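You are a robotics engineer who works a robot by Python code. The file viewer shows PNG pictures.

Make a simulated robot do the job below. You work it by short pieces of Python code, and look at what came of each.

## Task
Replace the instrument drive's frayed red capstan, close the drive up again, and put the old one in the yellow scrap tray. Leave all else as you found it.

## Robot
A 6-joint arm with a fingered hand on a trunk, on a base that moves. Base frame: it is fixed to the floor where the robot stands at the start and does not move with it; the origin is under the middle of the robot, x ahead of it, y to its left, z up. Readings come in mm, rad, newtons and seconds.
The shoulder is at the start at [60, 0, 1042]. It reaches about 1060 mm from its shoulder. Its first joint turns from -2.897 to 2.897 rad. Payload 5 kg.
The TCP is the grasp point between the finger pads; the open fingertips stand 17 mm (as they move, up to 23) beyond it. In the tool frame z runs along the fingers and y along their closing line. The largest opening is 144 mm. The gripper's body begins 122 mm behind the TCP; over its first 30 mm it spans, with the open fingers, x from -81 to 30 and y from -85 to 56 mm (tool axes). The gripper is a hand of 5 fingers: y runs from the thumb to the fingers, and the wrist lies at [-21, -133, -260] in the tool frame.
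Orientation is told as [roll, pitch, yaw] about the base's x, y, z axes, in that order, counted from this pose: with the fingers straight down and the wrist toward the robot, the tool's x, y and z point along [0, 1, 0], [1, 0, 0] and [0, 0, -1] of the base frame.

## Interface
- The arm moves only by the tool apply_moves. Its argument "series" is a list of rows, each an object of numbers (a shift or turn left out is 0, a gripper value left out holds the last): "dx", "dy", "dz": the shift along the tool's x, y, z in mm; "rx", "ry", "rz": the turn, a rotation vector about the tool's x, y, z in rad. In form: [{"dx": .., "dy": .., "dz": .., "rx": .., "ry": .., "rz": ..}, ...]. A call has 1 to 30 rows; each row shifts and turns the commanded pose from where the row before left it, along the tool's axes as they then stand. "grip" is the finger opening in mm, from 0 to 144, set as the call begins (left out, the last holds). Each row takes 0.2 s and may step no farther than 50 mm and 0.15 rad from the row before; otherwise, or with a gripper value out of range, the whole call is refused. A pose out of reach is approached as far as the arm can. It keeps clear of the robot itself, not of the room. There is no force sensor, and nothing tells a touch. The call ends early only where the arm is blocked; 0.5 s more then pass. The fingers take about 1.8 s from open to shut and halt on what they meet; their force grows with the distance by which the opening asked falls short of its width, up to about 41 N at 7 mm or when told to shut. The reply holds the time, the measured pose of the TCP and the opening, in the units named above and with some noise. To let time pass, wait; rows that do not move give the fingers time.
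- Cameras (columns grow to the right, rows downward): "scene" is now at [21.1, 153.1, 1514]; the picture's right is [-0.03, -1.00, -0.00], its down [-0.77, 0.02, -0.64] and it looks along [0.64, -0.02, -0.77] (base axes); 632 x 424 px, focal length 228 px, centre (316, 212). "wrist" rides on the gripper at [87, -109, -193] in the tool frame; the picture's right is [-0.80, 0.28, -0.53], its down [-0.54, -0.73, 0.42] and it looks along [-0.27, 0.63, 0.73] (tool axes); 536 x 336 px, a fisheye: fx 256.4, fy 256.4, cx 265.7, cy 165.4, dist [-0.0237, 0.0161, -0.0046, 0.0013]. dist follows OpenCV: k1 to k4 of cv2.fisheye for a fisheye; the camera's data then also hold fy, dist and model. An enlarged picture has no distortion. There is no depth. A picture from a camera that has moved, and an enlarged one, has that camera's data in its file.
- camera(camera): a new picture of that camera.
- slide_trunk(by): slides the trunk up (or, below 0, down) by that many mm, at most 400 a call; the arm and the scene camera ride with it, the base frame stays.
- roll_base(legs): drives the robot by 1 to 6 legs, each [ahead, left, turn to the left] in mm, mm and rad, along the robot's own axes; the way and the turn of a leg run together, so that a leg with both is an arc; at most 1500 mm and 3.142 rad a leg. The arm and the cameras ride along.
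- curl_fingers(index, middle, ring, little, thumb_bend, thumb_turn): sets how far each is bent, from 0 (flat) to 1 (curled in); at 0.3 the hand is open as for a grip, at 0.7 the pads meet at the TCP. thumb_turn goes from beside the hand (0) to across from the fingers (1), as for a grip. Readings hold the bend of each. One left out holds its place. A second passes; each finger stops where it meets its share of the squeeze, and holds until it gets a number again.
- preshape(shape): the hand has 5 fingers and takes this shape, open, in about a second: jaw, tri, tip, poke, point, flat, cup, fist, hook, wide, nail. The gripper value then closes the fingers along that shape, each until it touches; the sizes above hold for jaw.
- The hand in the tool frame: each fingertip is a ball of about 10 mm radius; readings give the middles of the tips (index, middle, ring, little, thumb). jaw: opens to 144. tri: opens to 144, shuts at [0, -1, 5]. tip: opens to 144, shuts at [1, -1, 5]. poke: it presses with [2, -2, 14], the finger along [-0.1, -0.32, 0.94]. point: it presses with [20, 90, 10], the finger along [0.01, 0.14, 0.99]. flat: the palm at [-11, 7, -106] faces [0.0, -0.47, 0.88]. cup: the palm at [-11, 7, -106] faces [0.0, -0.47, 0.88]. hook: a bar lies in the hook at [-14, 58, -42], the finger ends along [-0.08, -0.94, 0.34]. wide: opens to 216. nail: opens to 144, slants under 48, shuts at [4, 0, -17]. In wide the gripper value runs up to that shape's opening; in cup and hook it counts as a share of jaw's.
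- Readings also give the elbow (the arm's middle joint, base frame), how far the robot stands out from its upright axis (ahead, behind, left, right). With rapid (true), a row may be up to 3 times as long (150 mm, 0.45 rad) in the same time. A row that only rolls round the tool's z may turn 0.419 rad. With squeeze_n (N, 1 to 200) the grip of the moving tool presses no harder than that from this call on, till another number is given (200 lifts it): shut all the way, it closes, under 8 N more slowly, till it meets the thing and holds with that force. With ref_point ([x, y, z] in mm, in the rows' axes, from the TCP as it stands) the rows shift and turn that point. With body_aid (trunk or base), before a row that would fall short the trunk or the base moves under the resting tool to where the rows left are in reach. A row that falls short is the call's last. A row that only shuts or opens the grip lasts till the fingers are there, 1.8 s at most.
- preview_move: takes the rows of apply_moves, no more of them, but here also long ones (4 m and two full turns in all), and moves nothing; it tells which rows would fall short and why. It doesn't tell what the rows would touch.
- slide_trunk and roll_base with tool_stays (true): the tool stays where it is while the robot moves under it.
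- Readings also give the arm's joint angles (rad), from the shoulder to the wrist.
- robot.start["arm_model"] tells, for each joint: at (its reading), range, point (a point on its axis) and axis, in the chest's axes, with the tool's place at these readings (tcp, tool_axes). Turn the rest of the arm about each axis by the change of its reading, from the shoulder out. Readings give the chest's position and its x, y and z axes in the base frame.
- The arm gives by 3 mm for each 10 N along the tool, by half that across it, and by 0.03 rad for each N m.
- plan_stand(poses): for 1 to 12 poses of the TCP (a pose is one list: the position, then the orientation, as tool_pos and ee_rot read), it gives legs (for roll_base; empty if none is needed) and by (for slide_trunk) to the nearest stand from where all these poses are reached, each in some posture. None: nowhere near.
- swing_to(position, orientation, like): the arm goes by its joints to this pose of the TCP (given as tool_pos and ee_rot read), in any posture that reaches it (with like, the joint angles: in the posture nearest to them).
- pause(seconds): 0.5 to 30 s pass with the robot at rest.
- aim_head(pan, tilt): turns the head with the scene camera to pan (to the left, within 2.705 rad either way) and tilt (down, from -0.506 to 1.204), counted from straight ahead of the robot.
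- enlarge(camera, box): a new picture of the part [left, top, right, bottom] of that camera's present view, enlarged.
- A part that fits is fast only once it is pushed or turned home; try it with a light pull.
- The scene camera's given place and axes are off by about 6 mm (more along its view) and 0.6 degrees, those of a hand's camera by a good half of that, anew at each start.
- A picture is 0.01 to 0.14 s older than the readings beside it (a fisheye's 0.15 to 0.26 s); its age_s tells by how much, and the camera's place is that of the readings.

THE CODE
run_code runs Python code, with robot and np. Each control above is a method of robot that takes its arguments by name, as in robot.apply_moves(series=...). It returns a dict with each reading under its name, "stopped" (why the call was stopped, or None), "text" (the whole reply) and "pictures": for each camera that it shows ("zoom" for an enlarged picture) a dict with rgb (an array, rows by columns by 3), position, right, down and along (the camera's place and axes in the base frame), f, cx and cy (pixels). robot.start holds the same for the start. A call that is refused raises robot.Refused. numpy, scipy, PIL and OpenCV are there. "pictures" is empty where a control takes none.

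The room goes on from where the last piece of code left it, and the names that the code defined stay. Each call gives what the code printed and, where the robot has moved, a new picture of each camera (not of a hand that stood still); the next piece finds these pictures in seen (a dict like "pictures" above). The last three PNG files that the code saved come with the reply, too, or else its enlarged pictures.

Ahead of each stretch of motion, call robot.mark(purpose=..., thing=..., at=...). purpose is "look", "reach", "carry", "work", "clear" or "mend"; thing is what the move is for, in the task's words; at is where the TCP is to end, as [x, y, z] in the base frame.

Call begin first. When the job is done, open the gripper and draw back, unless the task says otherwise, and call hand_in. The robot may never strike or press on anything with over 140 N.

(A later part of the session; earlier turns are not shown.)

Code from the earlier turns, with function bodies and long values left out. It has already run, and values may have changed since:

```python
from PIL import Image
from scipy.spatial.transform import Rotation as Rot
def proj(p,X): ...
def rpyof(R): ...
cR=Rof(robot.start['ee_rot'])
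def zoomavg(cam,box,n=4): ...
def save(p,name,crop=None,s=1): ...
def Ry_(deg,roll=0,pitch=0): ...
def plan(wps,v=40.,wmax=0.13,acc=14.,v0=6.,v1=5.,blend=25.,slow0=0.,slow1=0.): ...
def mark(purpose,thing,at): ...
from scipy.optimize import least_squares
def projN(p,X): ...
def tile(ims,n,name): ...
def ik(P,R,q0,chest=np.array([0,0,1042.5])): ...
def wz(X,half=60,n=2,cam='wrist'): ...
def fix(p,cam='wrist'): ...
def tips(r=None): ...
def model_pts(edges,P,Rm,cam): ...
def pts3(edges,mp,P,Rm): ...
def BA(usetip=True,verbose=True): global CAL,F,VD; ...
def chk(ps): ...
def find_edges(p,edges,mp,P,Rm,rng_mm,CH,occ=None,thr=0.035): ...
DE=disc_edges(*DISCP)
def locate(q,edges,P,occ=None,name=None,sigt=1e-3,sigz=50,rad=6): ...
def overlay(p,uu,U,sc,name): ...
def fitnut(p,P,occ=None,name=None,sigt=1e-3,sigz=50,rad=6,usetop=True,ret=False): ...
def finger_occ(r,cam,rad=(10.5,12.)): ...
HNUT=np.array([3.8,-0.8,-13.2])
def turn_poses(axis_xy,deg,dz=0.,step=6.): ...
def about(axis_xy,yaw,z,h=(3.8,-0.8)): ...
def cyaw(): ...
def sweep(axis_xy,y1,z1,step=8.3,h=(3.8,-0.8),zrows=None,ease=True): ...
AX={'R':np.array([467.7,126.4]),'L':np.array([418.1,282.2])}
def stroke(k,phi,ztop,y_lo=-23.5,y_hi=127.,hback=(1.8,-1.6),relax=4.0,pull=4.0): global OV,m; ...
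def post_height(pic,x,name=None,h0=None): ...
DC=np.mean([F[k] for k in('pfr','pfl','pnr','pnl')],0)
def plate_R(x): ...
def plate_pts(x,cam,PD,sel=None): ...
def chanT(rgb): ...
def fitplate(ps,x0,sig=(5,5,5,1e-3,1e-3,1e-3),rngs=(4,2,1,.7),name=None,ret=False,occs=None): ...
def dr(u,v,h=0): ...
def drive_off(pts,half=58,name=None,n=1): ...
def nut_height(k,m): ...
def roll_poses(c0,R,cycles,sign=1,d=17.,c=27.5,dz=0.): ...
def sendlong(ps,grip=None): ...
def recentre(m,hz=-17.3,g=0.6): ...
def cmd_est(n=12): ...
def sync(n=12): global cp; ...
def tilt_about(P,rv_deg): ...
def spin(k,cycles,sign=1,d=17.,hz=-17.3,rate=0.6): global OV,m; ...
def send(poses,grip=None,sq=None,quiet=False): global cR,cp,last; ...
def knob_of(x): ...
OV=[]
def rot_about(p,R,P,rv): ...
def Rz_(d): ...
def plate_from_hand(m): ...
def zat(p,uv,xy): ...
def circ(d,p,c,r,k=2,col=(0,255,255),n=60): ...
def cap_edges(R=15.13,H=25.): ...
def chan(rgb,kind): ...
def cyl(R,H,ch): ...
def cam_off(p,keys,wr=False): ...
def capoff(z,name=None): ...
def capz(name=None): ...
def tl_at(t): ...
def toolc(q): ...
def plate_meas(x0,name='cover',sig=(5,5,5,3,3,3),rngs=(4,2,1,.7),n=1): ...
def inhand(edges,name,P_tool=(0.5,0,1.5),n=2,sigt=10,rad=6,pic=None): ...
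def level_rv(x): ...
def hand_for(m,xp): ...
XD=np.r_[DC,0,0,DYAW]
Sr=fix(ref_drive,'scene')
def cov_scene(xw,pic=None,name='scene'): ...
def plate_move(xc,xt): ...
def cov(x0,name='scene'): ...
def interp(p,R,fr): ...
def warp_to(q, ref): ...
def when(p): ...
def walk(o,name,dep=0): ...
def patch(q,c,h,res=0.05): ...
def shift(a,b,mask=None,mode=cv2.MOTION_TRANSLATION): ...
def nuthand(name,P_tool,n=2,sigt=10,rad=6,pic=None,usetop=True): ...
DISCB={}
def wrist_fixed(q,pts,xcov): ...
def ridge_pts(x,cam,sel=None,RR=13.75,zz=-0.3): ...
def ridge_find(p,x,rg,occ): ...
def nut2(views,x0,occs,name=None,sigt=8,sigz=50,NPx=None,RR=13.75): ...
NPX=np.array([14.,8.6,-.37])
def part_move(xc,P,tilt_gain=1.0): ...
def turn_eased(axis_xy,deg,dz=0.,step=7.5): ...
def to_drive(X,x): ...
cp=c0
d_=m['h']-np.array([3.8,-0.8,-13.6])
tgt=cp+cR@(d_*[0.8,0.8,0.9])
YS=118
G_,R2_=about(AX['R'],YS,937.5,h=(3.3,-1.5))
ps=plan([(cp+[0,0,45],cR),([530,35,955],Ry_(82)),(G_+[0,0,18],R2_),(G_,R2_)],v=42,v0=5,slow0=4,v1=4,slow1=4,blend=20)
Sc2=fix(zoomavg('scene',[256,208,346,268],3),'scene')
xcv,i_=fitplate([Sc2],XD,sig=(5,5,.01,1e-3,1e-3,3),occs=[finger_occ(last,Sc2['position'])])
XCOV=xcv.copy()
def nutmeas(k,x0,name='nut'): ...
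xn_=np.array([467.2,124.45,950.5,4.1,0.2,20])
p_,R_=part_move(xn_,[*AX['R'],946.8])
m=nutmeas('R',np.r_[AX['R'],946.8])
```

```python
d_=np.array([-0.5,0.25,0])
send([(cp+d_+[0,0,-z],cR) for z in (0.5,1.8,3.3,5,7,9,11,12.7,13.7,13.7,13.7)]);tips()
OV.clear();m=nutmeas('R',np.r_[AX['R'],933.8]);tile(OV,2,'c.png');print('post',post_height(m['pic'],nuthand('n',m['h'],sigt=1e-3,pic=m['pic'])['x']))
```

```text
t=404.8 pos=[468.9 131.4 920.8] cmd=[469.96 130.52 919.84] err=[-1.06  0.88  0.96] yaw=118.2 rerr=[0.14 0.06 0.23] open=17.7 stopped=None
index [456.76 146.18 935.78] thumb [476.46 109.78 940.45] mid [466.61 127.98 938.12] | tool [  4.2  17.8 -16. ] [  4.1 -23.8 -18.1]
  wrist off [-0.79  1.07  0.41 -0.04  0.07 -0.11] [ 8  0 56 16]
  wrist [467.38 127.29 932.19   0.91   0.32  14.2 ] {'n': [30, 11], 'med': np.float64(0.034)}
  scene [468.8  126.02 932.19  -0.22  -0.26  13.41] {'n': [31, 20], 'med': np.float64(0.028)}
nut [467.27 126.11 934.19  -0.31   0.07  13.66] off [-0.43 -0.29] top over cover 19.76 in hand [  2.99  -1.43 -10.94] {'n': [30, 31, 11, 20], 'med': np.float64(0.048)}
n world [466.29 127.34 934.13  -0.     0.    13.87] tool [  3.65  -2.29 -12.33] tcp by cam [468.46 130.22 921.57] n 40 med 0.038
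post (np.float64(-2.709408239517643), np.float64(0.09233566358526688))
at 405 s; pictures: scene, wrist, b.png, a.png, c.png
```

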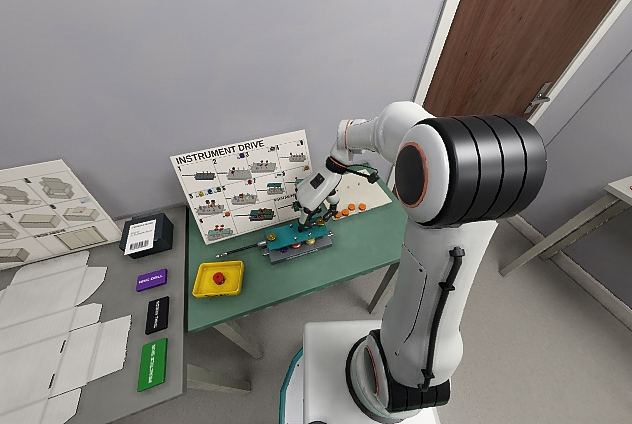

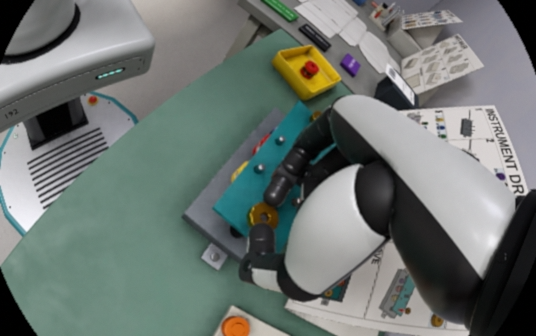

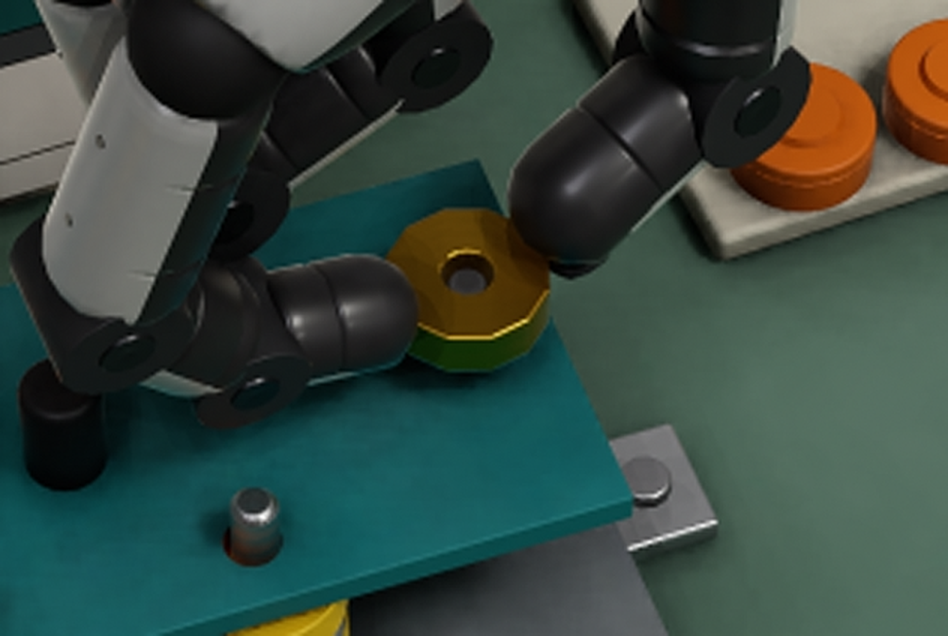

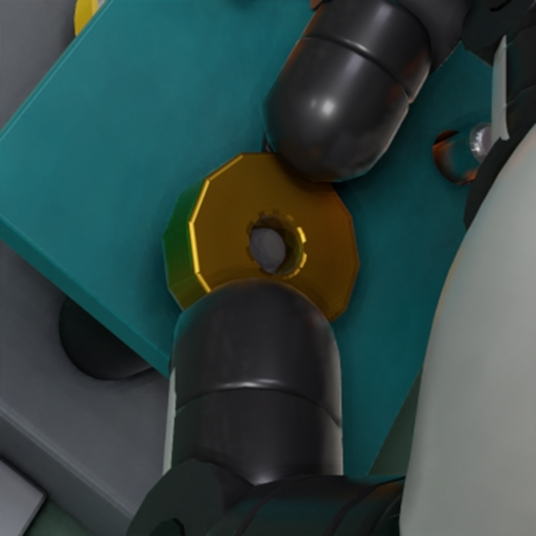

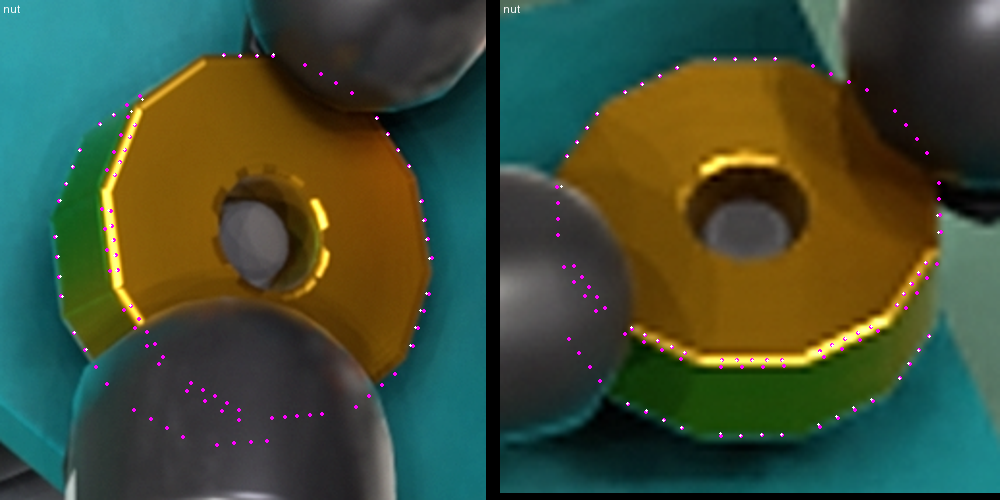

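```python
mark('work','right brass nut',about(AX['R'],28,915)[0])
ps=turn_eased(AX['R'],28-cyaw(),dz=-1.0);chk(ps)
send(ps+[ps[-1]]*2);tips()
OV.clear();m=nuthand('turned',m['h'],sigt=1e-3);ph_=post_height(m['pic'],m['x'])[0];print('post',ph_)
if ph_>-2.6:
    p_,R_=about(AX['R']+np.array([0.2,1.0]),28,917.0,h=(3.3,-0.8))
    send([(cp+[0,0,0.7],cR)]+interp(p_,R_,(0.0,.4,.8,1,1,1)),grip=34);tips();sync()
    m=nuthand('open',(3.3,-.8,-16),sigt=1e-3);print('post',post_height(m['pic'],m['x'])[0])
save(m['pic'],'a.png')
```

```text
rows 14 q4max 2.39 q6min 0.51 maxstep [0.03 0.04 0.   0.05 0.07 0.1  0.21] end [-0.13 -0.19  0.    2.39  0.39  0.51 -0.89]
t=408.1 pos=[471.3 124.6 921.4] cmd=[471.85 124.15 918.84] err=[-0.55  0.45  2.56] yaw=28.4 rerr=[0.44 0.18 0.37] open=18.0 stopped=None
index [486.12 136.7  936.38] thumb [451.04 117.74 941.14] mid [468.58 127.22 938.76] | tool [  4.2  17.8 -16. ] [  4.3 -22.3 -18.2]
turned world [467.69 127.44 931.76   0.     0.    13.78] tool [  3.85  -2.06 -12.68] tcp by cam [470.38 125.07 918.84] n 38 med 0.047
post -2.5219783830156075
t=410.7 pos=[467.7 123.3 915.9] cmd=[470.13 124.87 917.01] err=[-2.43 -1.57 -1.11] yaw=28.1 rerr=[-0.09  0.09  0.05] open=35.7 stopped=None
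index [490.76 138.79 931.74] thumb [440.71 112.78 933.95] mid [465.73 125.78 932.85] | tool [  2.8  27.6 -15.9] [  3.4 -28.8 -18. ]
  sync [-0.57 -0.22 -0.07]
open world [469.53 126.75 933.62  -0.    -0.    13.71] tool [  2.51   2.21 -15.86] tcp by cam [468.74 123.47 917.76] n 63 med 0.059
post -2.4060356276660286
at 411 s; pictures: scene, wrist, a.png
```

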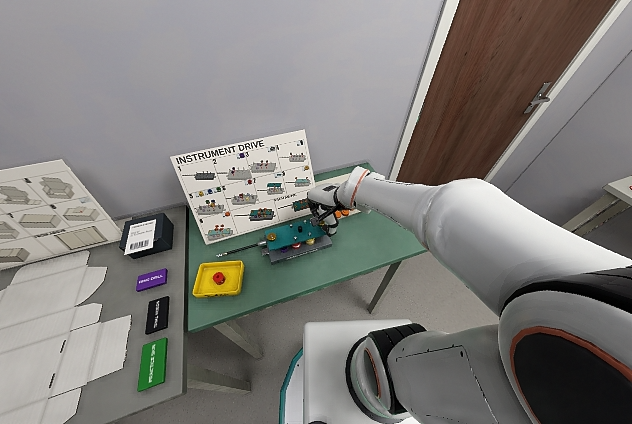

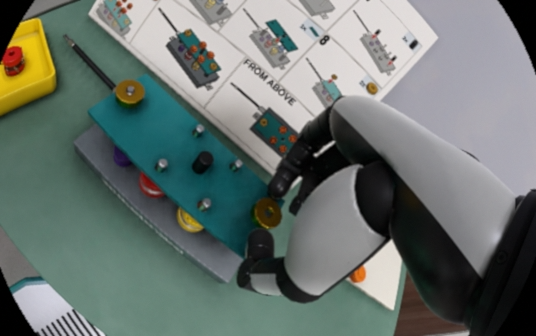

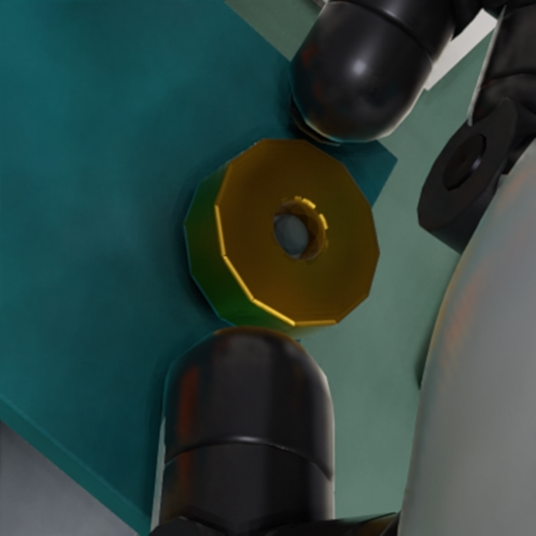

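```python
h_=spin('R',3,sign=-1,hz=-16.2,rate=0.65)
ph_=post_height(m['pic'],m['x'])[0]
if -0.8<ph_<0.4 and m['x'] is not None:
    h_=spin('R',3,sign=-1,hz=m['h'][2]-max(0,last['tool_pos'][2]-914.6),rate=0.15)
```

```text
t=421.7 pos=[470.5 124.3 914.3] cmd=[471.39 124.83 914.74] err=[-0.89 -0.53 -0.44] yaw=28.1 rerr=[-0.09  0.09  0.05] open=31.6 stopped=None
index [493.   140.62 930.44] thumb [444.66 112.47 931.76] mid [468.83 126.55 931.1 ] | tool [  3.8  27.5 -16.2] [  1.7 -28.4 -17.4]
  sync [ 0.   -0.17  0.01]
rolled world [468.33 126.57 928.55   0.     0.    20.28] tool [  4.2   -0.73 -13.9 ] tcp by cam [470.93 123.18 914.65] n 51 med 0.031
  cover [ 0.12  0.63 -1.89  0.06  0.03 -0.5 ] [34  0 33  4] nut top over cover 15.97 (off axis 0.09)
  post 0.1009499856650109
t=432.1 pos=[470.8 125.2 913.6] cmd=[470.93 125.1  914.35] err=[-0.13  0.1  -0.75] yaw=28.1 rerr=[-0.04  0.11  0.05] open=31.6 stopped=None
index [493.3  141.51 929.74] thumb [444.97 115.27 931.85] mid [469.14 128.39 930.8 ] | tool [  3.8  27.5 -16.2] [  3.4 -27.5 -18.2]
  sync [-0.16 -0.19 -0.28]
rolled world [468.04 125.76 926.66   0.     0.    11.13] tool [  2.62  -0.68 -14.5 ] tcp by cam [469.84 123.75 912.16] n 50 med 0.036
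  cover [ 0.14 -0.16 -1.88  0.09  0.04 -0.54] [34  0 33  5] nut top over cover 13.79 (off axis 0.05)
  post 2.501293143247608
at 432 s; pictures: scene, wrist, c.png
```

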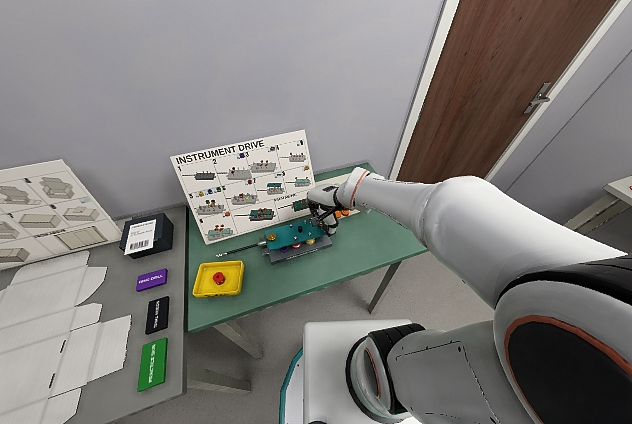

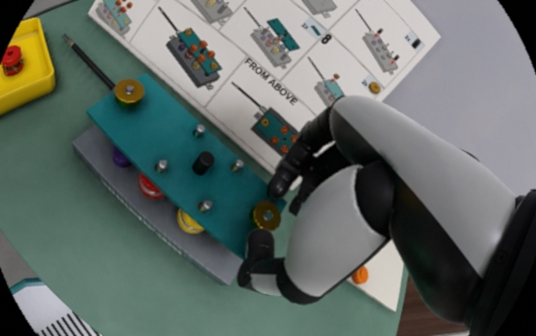

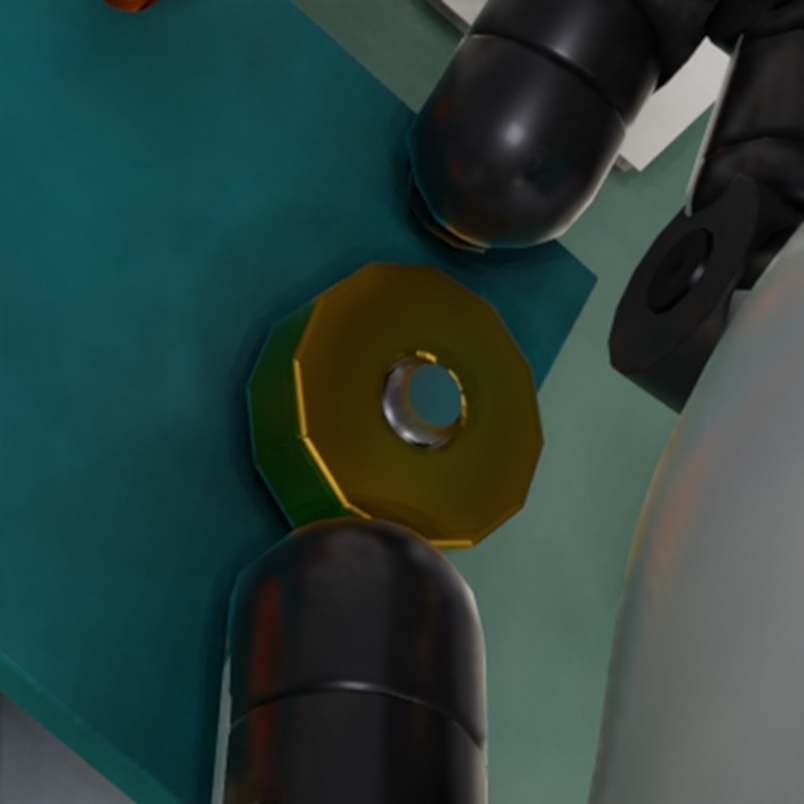

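```python
ps=turn_eased(AX['R'],-75,dz=0,step=4.5)
qq=np.array(last['joint angles'])
for p,R in ps:
    qq,e=ik(p,R,qq);print(round(np.degrees(rpyof(R)[2])),qq.round(2))
```

```text
26 [-0.15 -0.23  0.    2.46  0.49  0.39 -0.91]
23 [-0.17 -0.24  0.    2.47  0.39  0.36 -0.74]
19 [-0.21 -0.25  0.    2.48  0.2   0.32 -0.45]
15 [-0.24 -0.26  0.    2.49 -0.04  0.31 -0.13]
10 [-0.27 -0.26  0.    2.49 -0.29  0.32  0.2 ]
6 [-0.31 -0.26  0.    2.49 -0.51  0.35  0.49]
1 [-0.34 -0.26  0.    2.49 -0.69  0.4   0.72]
-3 [-0.38 -0.26  0.    2.49 -0.82  0.46  0.89]
-7 [-0.41 -0.25  0.    2.48 -0.91  0.53  1.03]
-12 [-0.44 -0.23  0.    2.47 -0.98  0.6   1.14]
-16 [-0.47 -0.22  0.    2.45 -1.03  0.67  1.24]
-20 [-0.5  -0.2   0.    2.44 -1.06  0.74  1.31]
-25 [-0.52 -0.18  0.    2.42 -1.08  0.81  1.38]
-29 [-0.54 -0.16  0.    2.4  -1.1   0.88  1.43]
-34 [-0.56 -0.13  0.    2.38 -1.11  0.94  1.48]
-38 [-0.58 -0.11  0.    2.35 -1.12  1.01  1.53]
-42 [-0.59 -0.08  0.    2.33 -1.12  1.07  1.57]
-45 [-0.6  -0.07  0.    2.31 -1.12  1.11  1.59]
-47 [-0.6  -0.06  0.    2.3  -1.12  1.14  1.61]
at 432 s; pictures: none, as the robot has not moved
```

```python
phi0=m['x'][5];y0=phi0+45
ctr=(cp+cR@np.array([m['h'][0]*0.7+3.8*0.3,m['h'][1]*0.7-0.8*0.3,0]))[:2];print(ctr,AX['R'])
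ps=sweep(ctr,y0,915.0,zrows=2,h=(3.8,-0.8),step=8)
send(ps+[ps[-1]]*2,grip=38)
OV.clear();m0=nuthand('open',HNUT,sigt=1e-3)
d_=cR@np.array([m0['h'][0]-3.8,m0['h'][1]+0.8,0])*0.7
if np.linalg.norm(d_)>1.0: send([(cp+d_,cR)],quiet=True)
send([(cp,cR)],grip=0,sq=24);tips()
m1=nuthand('pinched',HNUT,sigt=1e-3)
axl=(cp+cR@np.array([m1['h'][0],m1['h'][1],0]))[:2];print(axl,AX['R'])
ps=turn_eased((axl+AX['R'])/2,-62,dz=0.5,step=5);chk(ps)
send(ps+[ps[-1]]*2);tips()
m=nuthand('turned',m1['h'],sigt=1e-3);print('post',post_height(m['pic'],m['x'])[0],'phi',m0['x'][5],m1['x'][5],m['x'][5])
tile([Image.fromarray(m1['pic']['rgb']),Image.fromarray(m['pic']['rgb'])],2,'a.png')
```

```text
[468.74 127.2 ] [467.7 126.4]
t=433.8 pos=[472.3 125.6 915.5] cmd=[472.32 125.79 914.97] err=[-0.02 -0.19  0.53] yaw=56.4 rerr=[-0.1   0.16  0.22] open=36.1 stopped=None
open world [467.16 126.86 927.41  -0.     0.    11.23] tool [  4.38  -1.52 -13.24] tcp by cam [471.62 125.68 914.16] n 57 med 0.047
t=435.5 pos=[473.2 125.2 914.9] cmd=[472.32 125.79 914.97] err=[ 0.88 -0.59 -0.07] yaw=56.1 rerr=[-0.07  0.2  -0.01] open=19.1 stopped=None
index [479.02 143.15 930.76] thumb [456.63 107.96 932.68] mid [467.82 125.56 931.72] | tool [  5.2  18.1 -15.9] [  4.2 -23.6 -17.7]
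pinched world [466.79 127.73 928.83   0.     0.    11.57] tool [  5.16  -0.88 -12.63] tcp by cam [471.52 125.57 916.18] n 41 med 0.035
[467.54 127.94] [467.7 126.4]
rows 15 q4max 2.49 q6min 0.31 maxstep [0.04 0.03 0.   0.03 0.26 0.07 0.35] end [-0.4  -0.26  0.    2.48 -0.88  0.51  0.98]
t=439.1 pos=[471.1 121.5 916.6] cmd=[468.61 122.37 915.47] err=[ 2.49 -0.87  1.13] yaw=-5.4 rerr=[-0.02 -0.33  0.39] open=17.0 stopped=None
index [488.82 125.04 932.6 ] thumb [448.3  122.67 933.86] mid [468.56 123.85 933.23] | tool [  5.2  17.4 -15.9] [ -1.  -22.7 -17.4]
turned world [467.8  125.81 928.93   0.     0.    -0.61] tool [  4.71  -1.69 -11.4 ] tcp by cam [469.1  120.95 917.54] n 39 med 0.029
post 2.5735335379791877 phi 11.232087751710802 11.571346462988746 -0.608256919793976
at 439 s; pictures: scene, wrist, a.png
```

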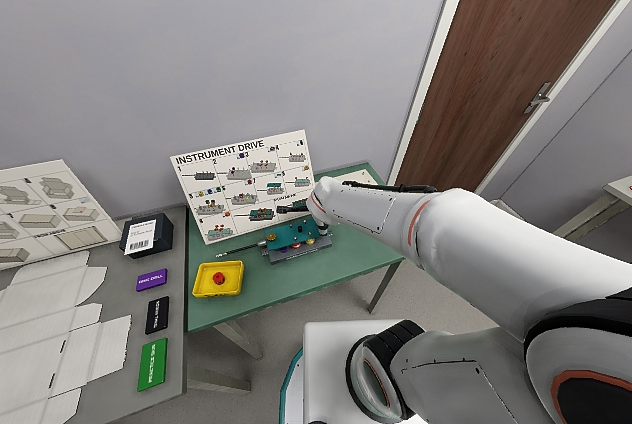

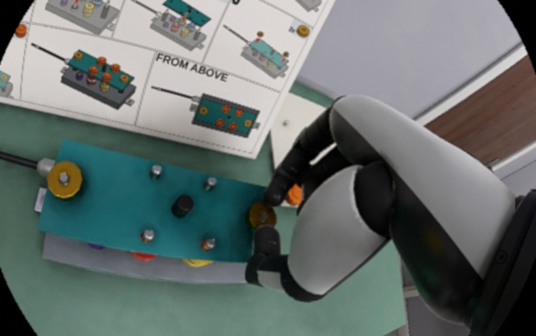

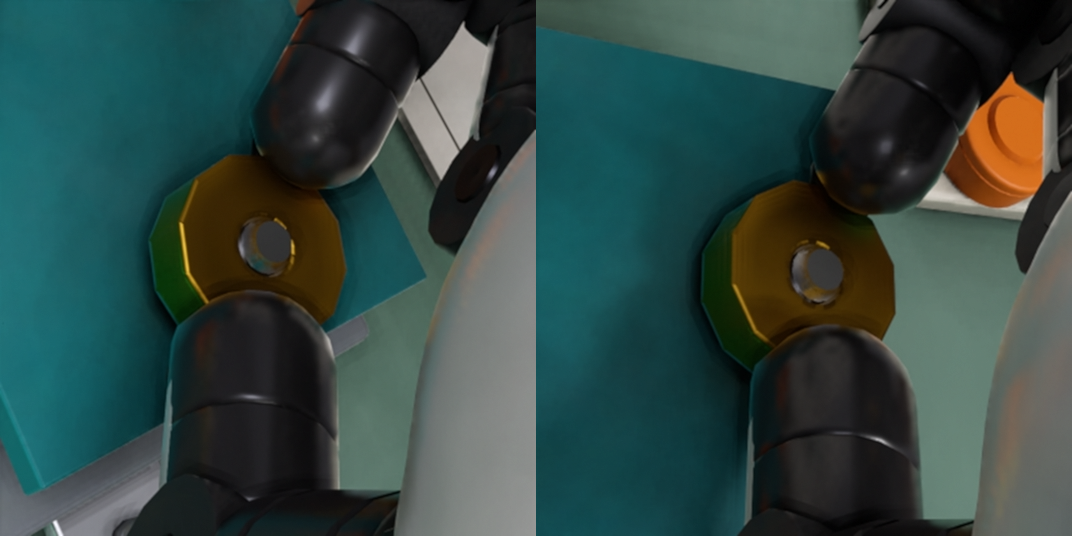

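```python
HD=np.array([3.8,-0.8,-12.2]);YB=38
G_=DISCB['FL']-Ry_(YB)@HD+[0.3,1.0,0];print(G_)
mark('clear','right brass nut',cp+[0,0,35])
c0=cp.copy();pre=[(c0+[0,0,1],Rz_(1)@cR),(c0+[0,0,2],Rz_(1)@cR)]
cp=c0+[0,0,2]
ps=plan([(c0+[0,0,34],cR),([535,72,942],Ry_(30)),([G_[0],G_[1],905],Ry_(YB)),(G_+[0,0,1.8],Ry_(YB))],v=30,wmax=0.10,v0=6,slow0=6,v1=4,slow1=8,blend=18);cp=c0
chk(pre+ps);print(np.array([p for p,R in ps]).round(0).tolist())
k=next(i for i,(p,R) in enumerate(ps) if p[2]>935)+1
send(pre+ps[:k],grip=38,quiet=True)
mark('reach','orange disc',G_)
send(ps[k:]+[ps[-1]]*2);tips();sync()
OV.clear();md=inhand(DE,'FL',HD+[0,0,1.8],sigt=1e-3);save(md['pic'],'a.png')
Sx=fix(zoomavg('scene',[256,208,346,268],5),'scene');save(Sx,'b.png',s=1.5)
for k_ in 'LR':
    x,info=fitnut(Sx,np.r_[AX[k_],928.5],None,None,1e-3,sigz=.01,rad=3,usetop=False);print(k_,'scene',x,info)
xcv,i_=fitplate([Sx],XD,sig=(5,5,.01,1e-3,1e-3,3));print(xcv,i_);XCOV=xcv.copy()
```

```text
[555.15  57.01 859.  ]
rows 17 q4max 2.48 q6min 0.41 maxstep [0.08 0.08 0.   0.05 0.29 0.09 0.39] end [ 0.1   0.15  0.    2.22  0.88  0.59 -1.78]
[[469.0, 122.0, 923.0], [469.0, 122.0, 935.0], [472.0, 120.0, 949.0], [482.0, 112.0, 948.0], [492.0, 104.0, 947.0], [502.0, 97.0, 946.0], [513.0, 89.0, 945.0], [523.0, 81.0, 943.0], [533.0, 74.0, 941.0], [545.0, 64.0, 923.0], [554.0, 58.0, 898.0], [555.0, 57.0, 877.0], [555.0, 57.0, 868.0], [555.0, 57.0, 865.0], [555.0, 57.0, 861.0]]
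t=443.5 pos=[557.3  57.2 860.7] cmd=[555.13  57.04 860.81] err=[ 2.17  0.16 -0.11] yaw=38.0 rerr=[-0.17  0.16  0.05] open=38.3 stopped=None
index [578.08  77.16 877.38] thumb [531.83  39.07 878.32] mid [554.96  58.12 877.85] | tool [  2.9  28.6 -16.8] [  1.4 -31.3 -17.5]
  sync [0.43 0.5  0.14]
FL world [551.22  60.02 871.4   -0.     0.  ] tool [  4.36  -1.28 -10.46] tcp by cam [554.89  57.34 860.94] n 133 med 0.060
L scene [417.87 282.17 928.5    0.    -0.    -0.14] {'n': 48, 'med': np.float64(0.033421777299100515)}
R scene [467.43 126.22 928.5   -0.    -0.     1.69] {'n': 48, 'med': np.float64(0.08863047092763718)}
[442.27 204.53 914.43  -0.     0.    17.12] {'n': array([46, 24, 50, 17]), 'med': np.float64(0.03961796488544396)}
at 444 s; pictures: scene, wrist, a.png, b.png
```

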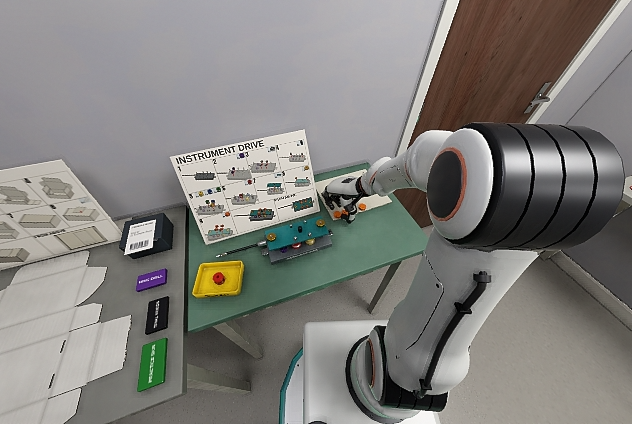

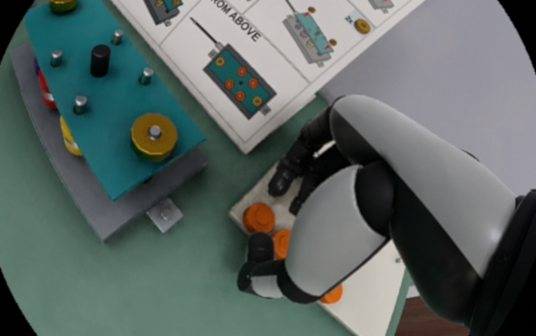

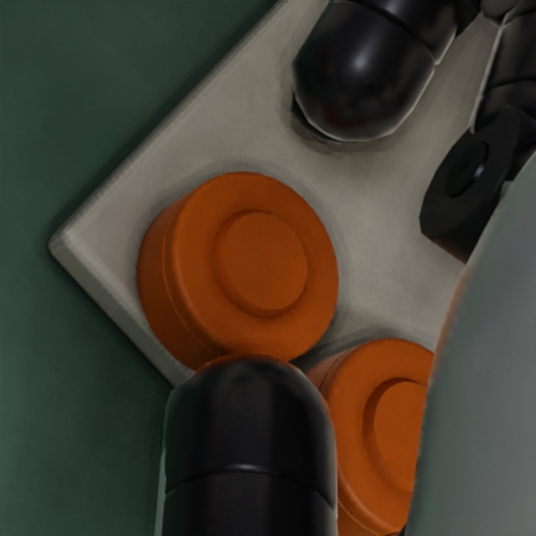

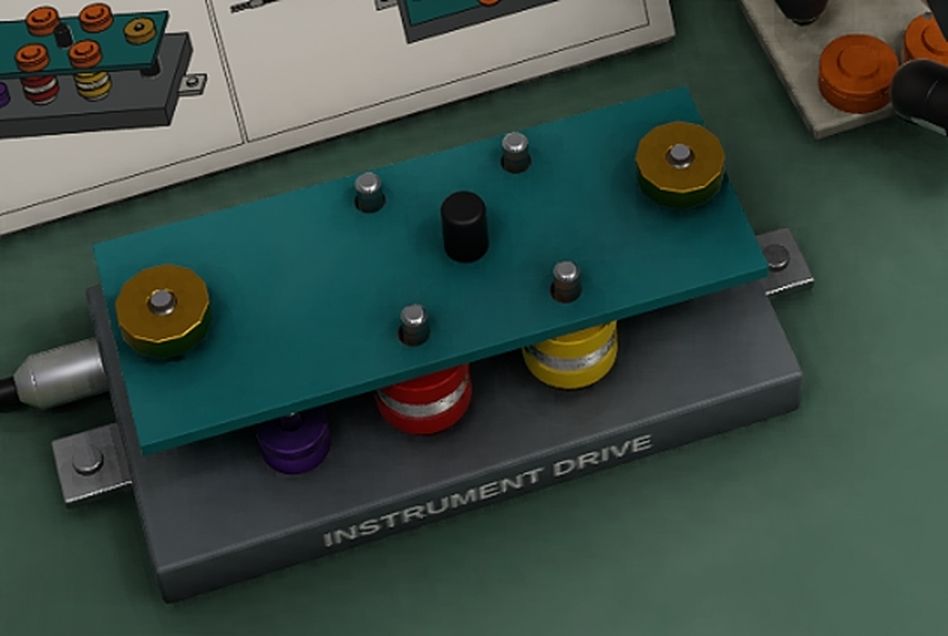

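```python
DREF={}
for k in ('FL','FR','NL','NR'):
    x,info=locate(Sr,DE,np.array([F[k][0],F[k][1],929.5]),None,None,sigz=.01,rad=2);DREF[k]=x[:3];print(k,x[:3],np.array(F[k])[:2])
def disc2(views,x0,occs,name=None,sigt=8,sigz=3):
    x0=np.array(x0,float);x=x0.copy();RM=lambda x:Rot.from_rotvec([np.radians(x[3]),np.radians(x[4]),0]).as_matrix()
    CHs=[{c:chan(p['rgb'],c) for c in {e[3] for e in DE}} for p in views]
    for rg in (1.5,1,.8,.6):
        D=[]
        for p,CH,oc in zip(views,CHs,occs):
            mp=model_pts(DE,x[:3],RM(x),p['position']);E,sc=find_edges(p,DE,mp,x[:3],RM(x),rg,CH,oc)
            if len(E)>5: D.append((p,[mp[e[0]] for e in E],np.array([e[1] for e in E]),np.array([e[2] for e in E]),sc))
        n_=sum(len(d[1]) for d in D)
        res=lambda x:np.concatenate([np.sum((projN(p,pts3(DE,m2,x[:3],RM(x))[0])-U)*n,1)/sc/0.15 for p,m2,U,n,sc in D]+[x[3:5]/sigt,[(x[2]-x0[2])/sigz]])
        def loss(z):
            rho=np.stack([np.log1p(z),1/(1+z),-1/(1+z)**2]);rho[0,n_:]=z[n_:];rho[1,n_:]=1;rho[2,n_:]=0;return rho
        s=least_squares(res,x,loss=loss,f_scale=max(1,rg*1.5));x=s.x
    if name:
        for p,m2,U,n,sc in D: overlay(p,projN(p,pts3(DE,model_pts(DE,x[:3],RM(x),p['position']),x[:3],RM(x))[0]),U,sc,name)
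    return x,dict(n=[len(d[1]) for d in D],med=round(np.median(np.abs(s.fun[:n_]))*.15,3))
def discmeas(k,z,name='disc',pts=None):
    P=np.r_[DREF[k][:2],z]
    p=wz(P+[0,0,-5],42,2);Wf=wrist_fixed(fix(p),pts or [dr(0,60),dr(-10,0),dr(0,-60)],XCOV)
    u,v=proj(fix(robot.camera(camera='scene')['pictures']['scene'],'scene'),P);u,v=int(round(u)),int(round(v))
    Sx=fix(zoomavg('scene',[u-24,v-14,u+24,v+18],3),'scene')
    ow,os_=finger_occ(last,Wf['position']),finger_occ(last,Sx['position'])
    xw,iw=locate(Wf,DE,P,ow,None,sigt=8,sigz=2,rad=5);print('  wrist',xw,iw['n'])
    x,i_,xs=xw,iw,None
    try:
        xs,i_=locate(Sx,DE,xw[:3],os_,None,sigt=8,sigz=.05,rad=3);print('  scene',xs,i_)
        if i_['n']>50 and i_['med']<0.12: x,i_=disc2([Wf,Sx],(xw+xs)/2,[ow,os_],name)
        else: x,i_=disc2([Wf],xw,[ow],name)
    except Exception as e: print('scene fail',e)
    tp,tR=toolc(fix(p));h=tR.T@(locate(fix(p),DE,P,ow,None,sigt=8,sigz=2,rad=5)[0][:3]-tp)
    print(name,x,'off',x[:3]-DREF[k],'in hand',h,i_)
    save(Sx,'b.png',s=1.5);save(p,'a.png');return dict(x=x,xw=xw,xs=xs,h=h,pic=p,W=Wf,S=Sx)
d_=md['h']-HD
tgt=cp+cR@(d_*[0.7,0.7,0.95])
send([(tgt,cR)]*2,quiet=True)
send([(tgt,cR)],grip=0,sq=14);tips()
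YD=108
G_,R2_=about(DREF['FL'][:2],YD,931.0,h=(3.3,-1.5))
mark('carry','orange disc',G_-[0,0,13])
ps=plan([(cp+[0,0,50],cR),([505,120,952],Ry_(74)),(G_+[0,0,19],R2_),(G_,R2_)],v=36,v0=5,slow0=4,v1=4,slow1=4,blend=20);chk(ps)
print(np.array([p for p,R in ps]).round(0).tolist())
```

```text
FL [463.74 223.42 929.5 ] [463.9  223.57]
FR [478.22 177.79 929.5 ] [478.55 177.86]
NL [414.35 207.71 929.5 ] [414.51 207.89]
NR [428.85 162.05 929.5 ] [429.15 162.13]
t=445.5 pos=[554.8  57.2 860.5] cmd=[555.07  57.67 859.25] err=[-0.27 -0.47  1.25] yaw=38.0 rerr=[-0.26  0.09  0.05] open=18.4 stopped=None
index [566.52  72.02 876.31] thumb [534.94  45.54 878.58] mid [550.73  58.78 877.45] | tool [  4.4  18.3 -15.9] [  3.  -22.9 -18. ]
rows 15 q4max 2.22 q6min 0.58 maxstep [0.06 0.04 0.   0.04 0.1  0.1  0.1 ] end [-0.22  0.22  0.    1.93  0.31  1.39 -2.4 ]
[[555.0, 58.0, 865.0], [555.0, 58.0, 879.0], [554.0, 59.0, 905.0], [545.0, 70.0, 918.0], [535.0, 83.0, 926.0], [525.0, 95.0, 935.0], [514.0, 108.0, 944.0], [505.0, 123.0, 951.0], [496.0, 145.0, 952.0], [488.0, 168.0, 951.0], [479.0, 191.0, 951.0], [471.0, 213.0, 950.0], [467.0, 226.0, 945.0], [466.0, 226.0, 935.0], [466.0, 226.0, 931.0]]
at 446 s; pictures: scene, wrist
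```

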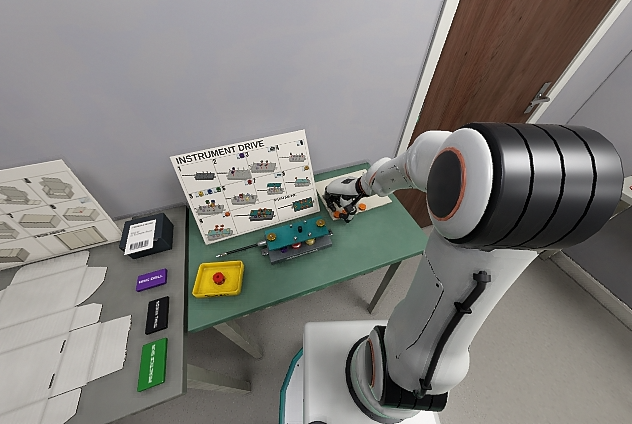

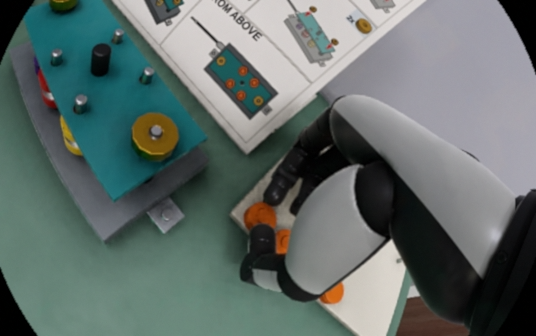

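```python
send(ps+[ps[-1]]*2);tips()
OV.clear();md=discmeas('FL',942);tile(OV,2,'c.png')
```

```text
t=449.1 pos=[465.8 224.7 931. ] cmd=[466.42 225.85 930.99] err=[-0.62 -1.15  0.01] yaw=108.2 rerr=[-0.    0.07  0.16] open=15.6 stopped=None
index [456.31 240.84 945.4 ] thumb [469.7  201.67 948.3 ] mid [463.   221.26 946.85] | tool [  4.   18.3 -14.4] [  3.5 -23.1 -17.3]
  wrist off [-1.22  0.4   0.04  0.06  0.01 -0.1 ] [14 12 72 24]
  wrist [463.08 221.86 941.11  -1.4    0.67] 92
  scene [463.47 220.84 941.11  -0.69   1.16] {'n': 105, 'med': np.float64(0.04127345559517693)}
disc [462.73 220.78 942.17  -0.43   0.41] off [-1.01 -2.64 12.67] in hand [  4.81  -0.86 -10.41] {'n': [92, 104], 'med': np.float64(0.093)}
at 449 s; pictures: scene, wrist, b.png, a.png, c.png
```

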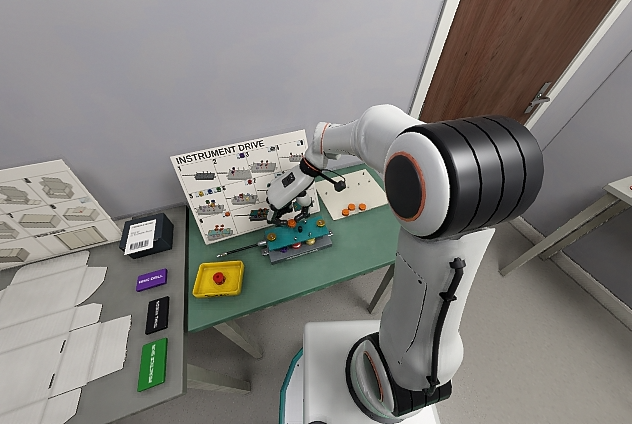

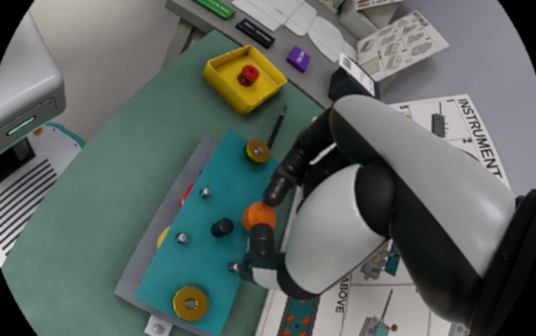

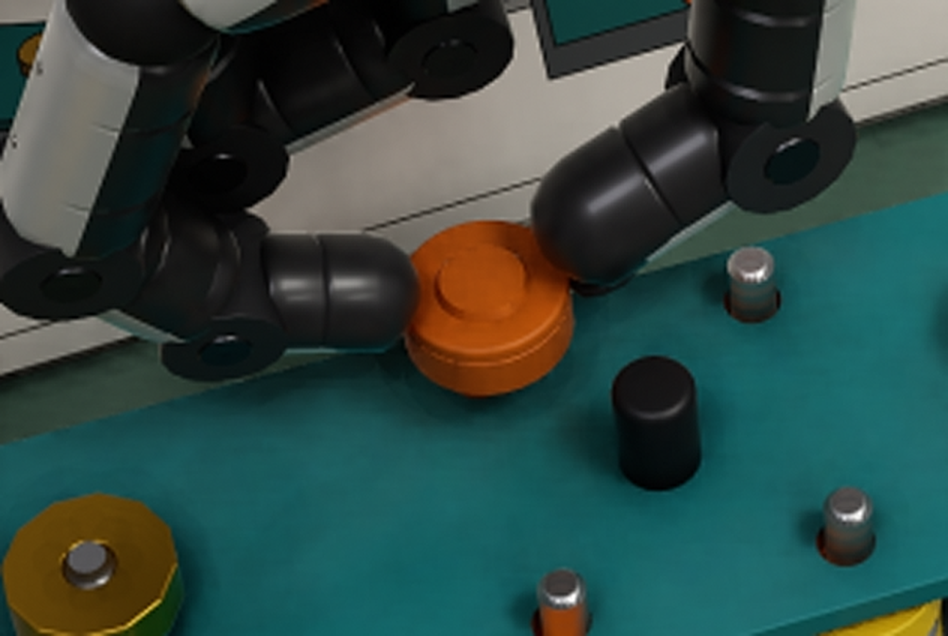

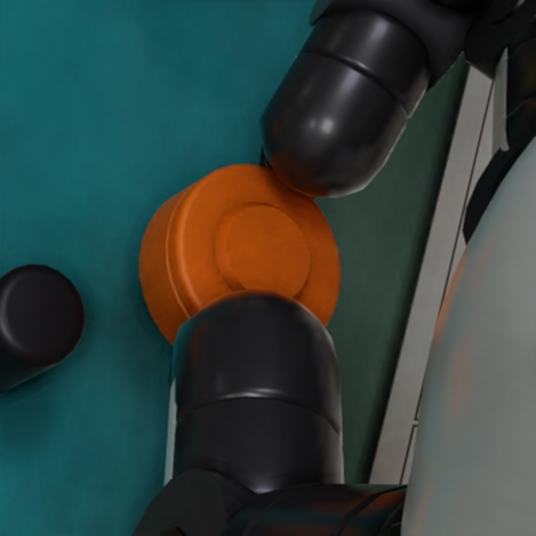

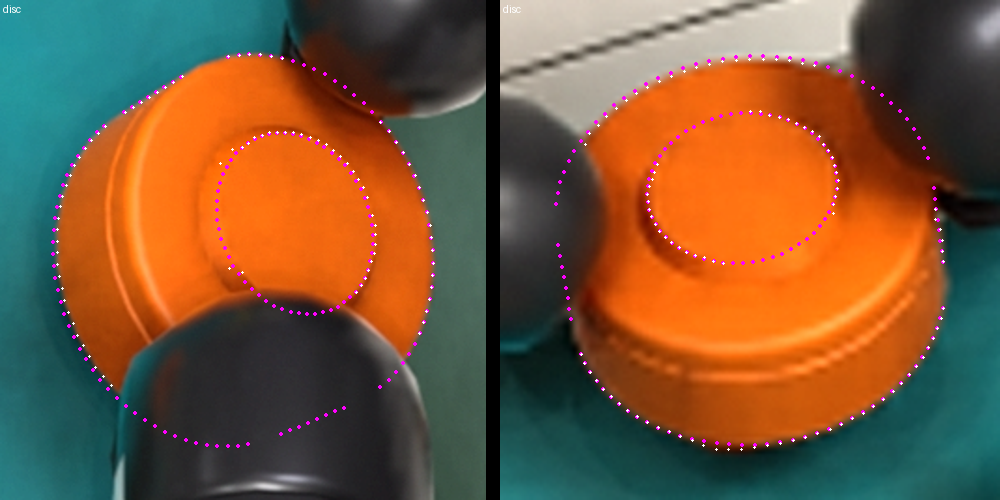

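```python
d_=np.array([0.8,2.3,-2.2])
send(interp(cp+d_,cR,(.5,1,1,1)))
OV.clear();md=discmeas('FL',940);tile(OV,2,'c.png')
```

```text
t=450.0 pos=[467.8 227.2 928.6] cmd=[467.26 228.12 928.79] err=[ 0.54 -0.92 -0.19] yaw=108.2 rerr=[-0.    0.07  0.16] open=15.6 stopped=None
  wrist off [ 0.12  0.61 -0.46  0.18  0.01 -0.14] [14 12 72 24]
  wrist [462.92 223.68 939.33  -1.3    0.69] 99
  scene [463.48 223.11 939.32  -0.93   1.13] {'n': 112, 'med': np.float64(0.03927128886854692)}
disc [462.79 223.06 940.25  -1.35   1.14] off [-0.95 -0.36 10.75] in hand [  4.8   -1.15 -10.53] {'n': [98, 114], 'med': np.float64(0.059)}
at 450 s; pictures: scene, wrist, b.png, a.png, c.png
```

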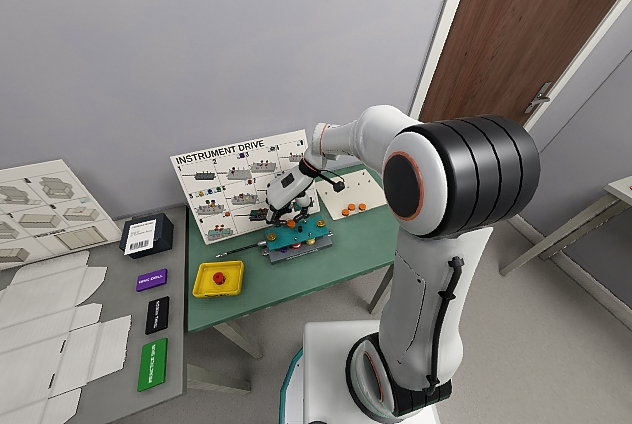

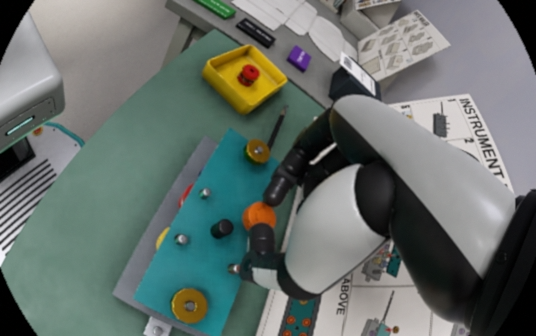

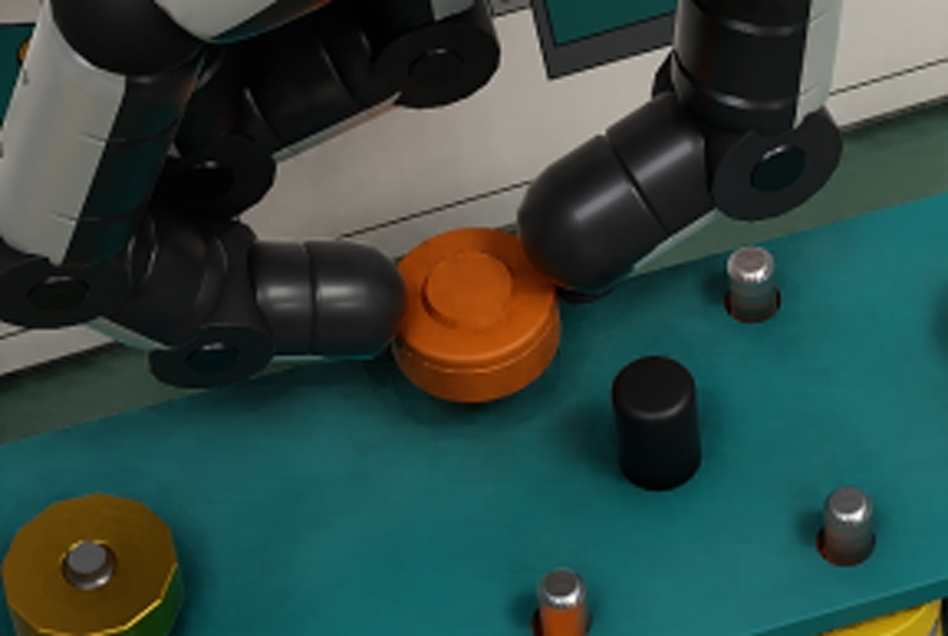

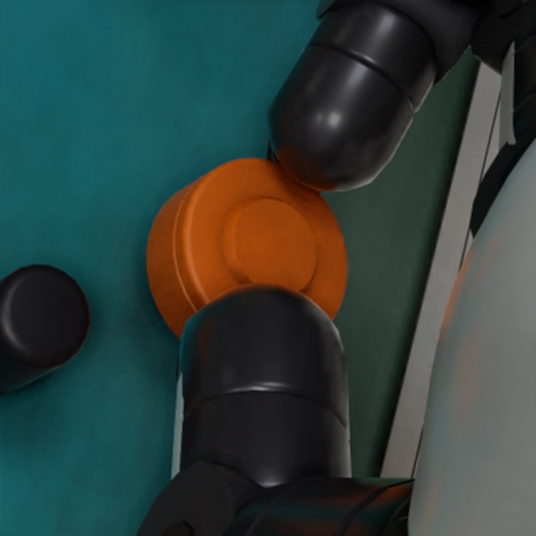

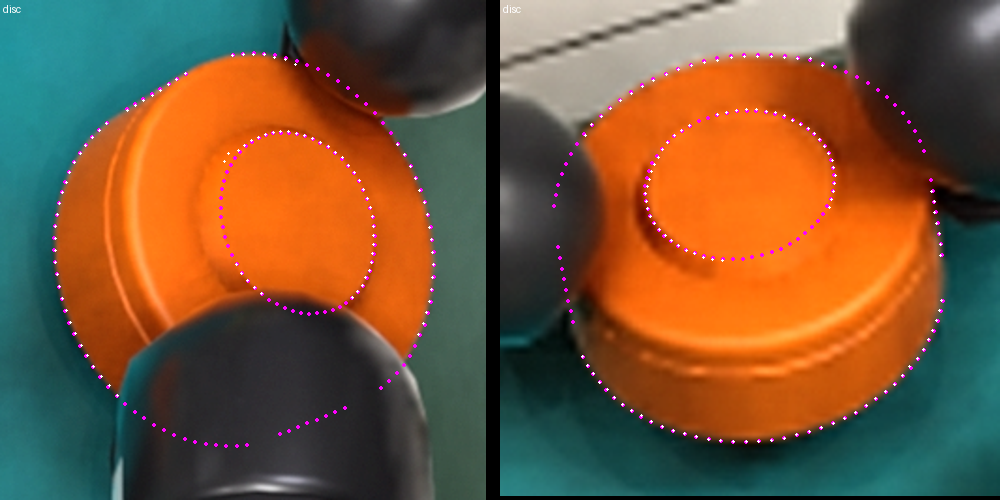

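```python
mark('work','orange disc',cp+[0.9,0.45,-11])
d_=np.array([0.9,0.45,0])
send([(cp+d_+[0,0,-z],cR) for z in (0.5,1.8,3.3,5,7,9,10.7,10.7,10.7)]);tips()
OV.clear();md=discmeas('FL',930.5);tile(OV,2,'c.png')
```

```text
t=452.3 pos=[467.2 229.2 917.8] cmd=[468.15 228.62 918.09] err=[-0.95  0.58 -0.29] yaw=108.2 rerr=[-0.    0.07  0.16] open=16.5 stopped=None
index [457.71 245.34 932.2 ] thumb [471.29 206.23 934.7 ] mid [464.5  225.79 933.45] | tool [  4.   18.3 -14.4] [  3.3 -23.1 -16.9]
  wrist off [ 0.22  1.83  1.33  0.26  0.1  -0.07] [14 11 70 24]
  wrist [463.6  224.   928.96  -1.09  -0.12] 93
  scene [464.14 223.48 928.95  -0.31   0.2 ] {'n': 109, 'med': np.float64(0.05287611192925545)}
disc [463.5  223.4  929.8   -0.85   0.22] off [-0.24 -0.02  0.3 ] in hand [  4.85  -0.64 -11.09] {'n': [94, 109], 'med': np.float64(0.053)}
at 452 s; pictures: scene, wrist, b.png, a.png, c.png
```

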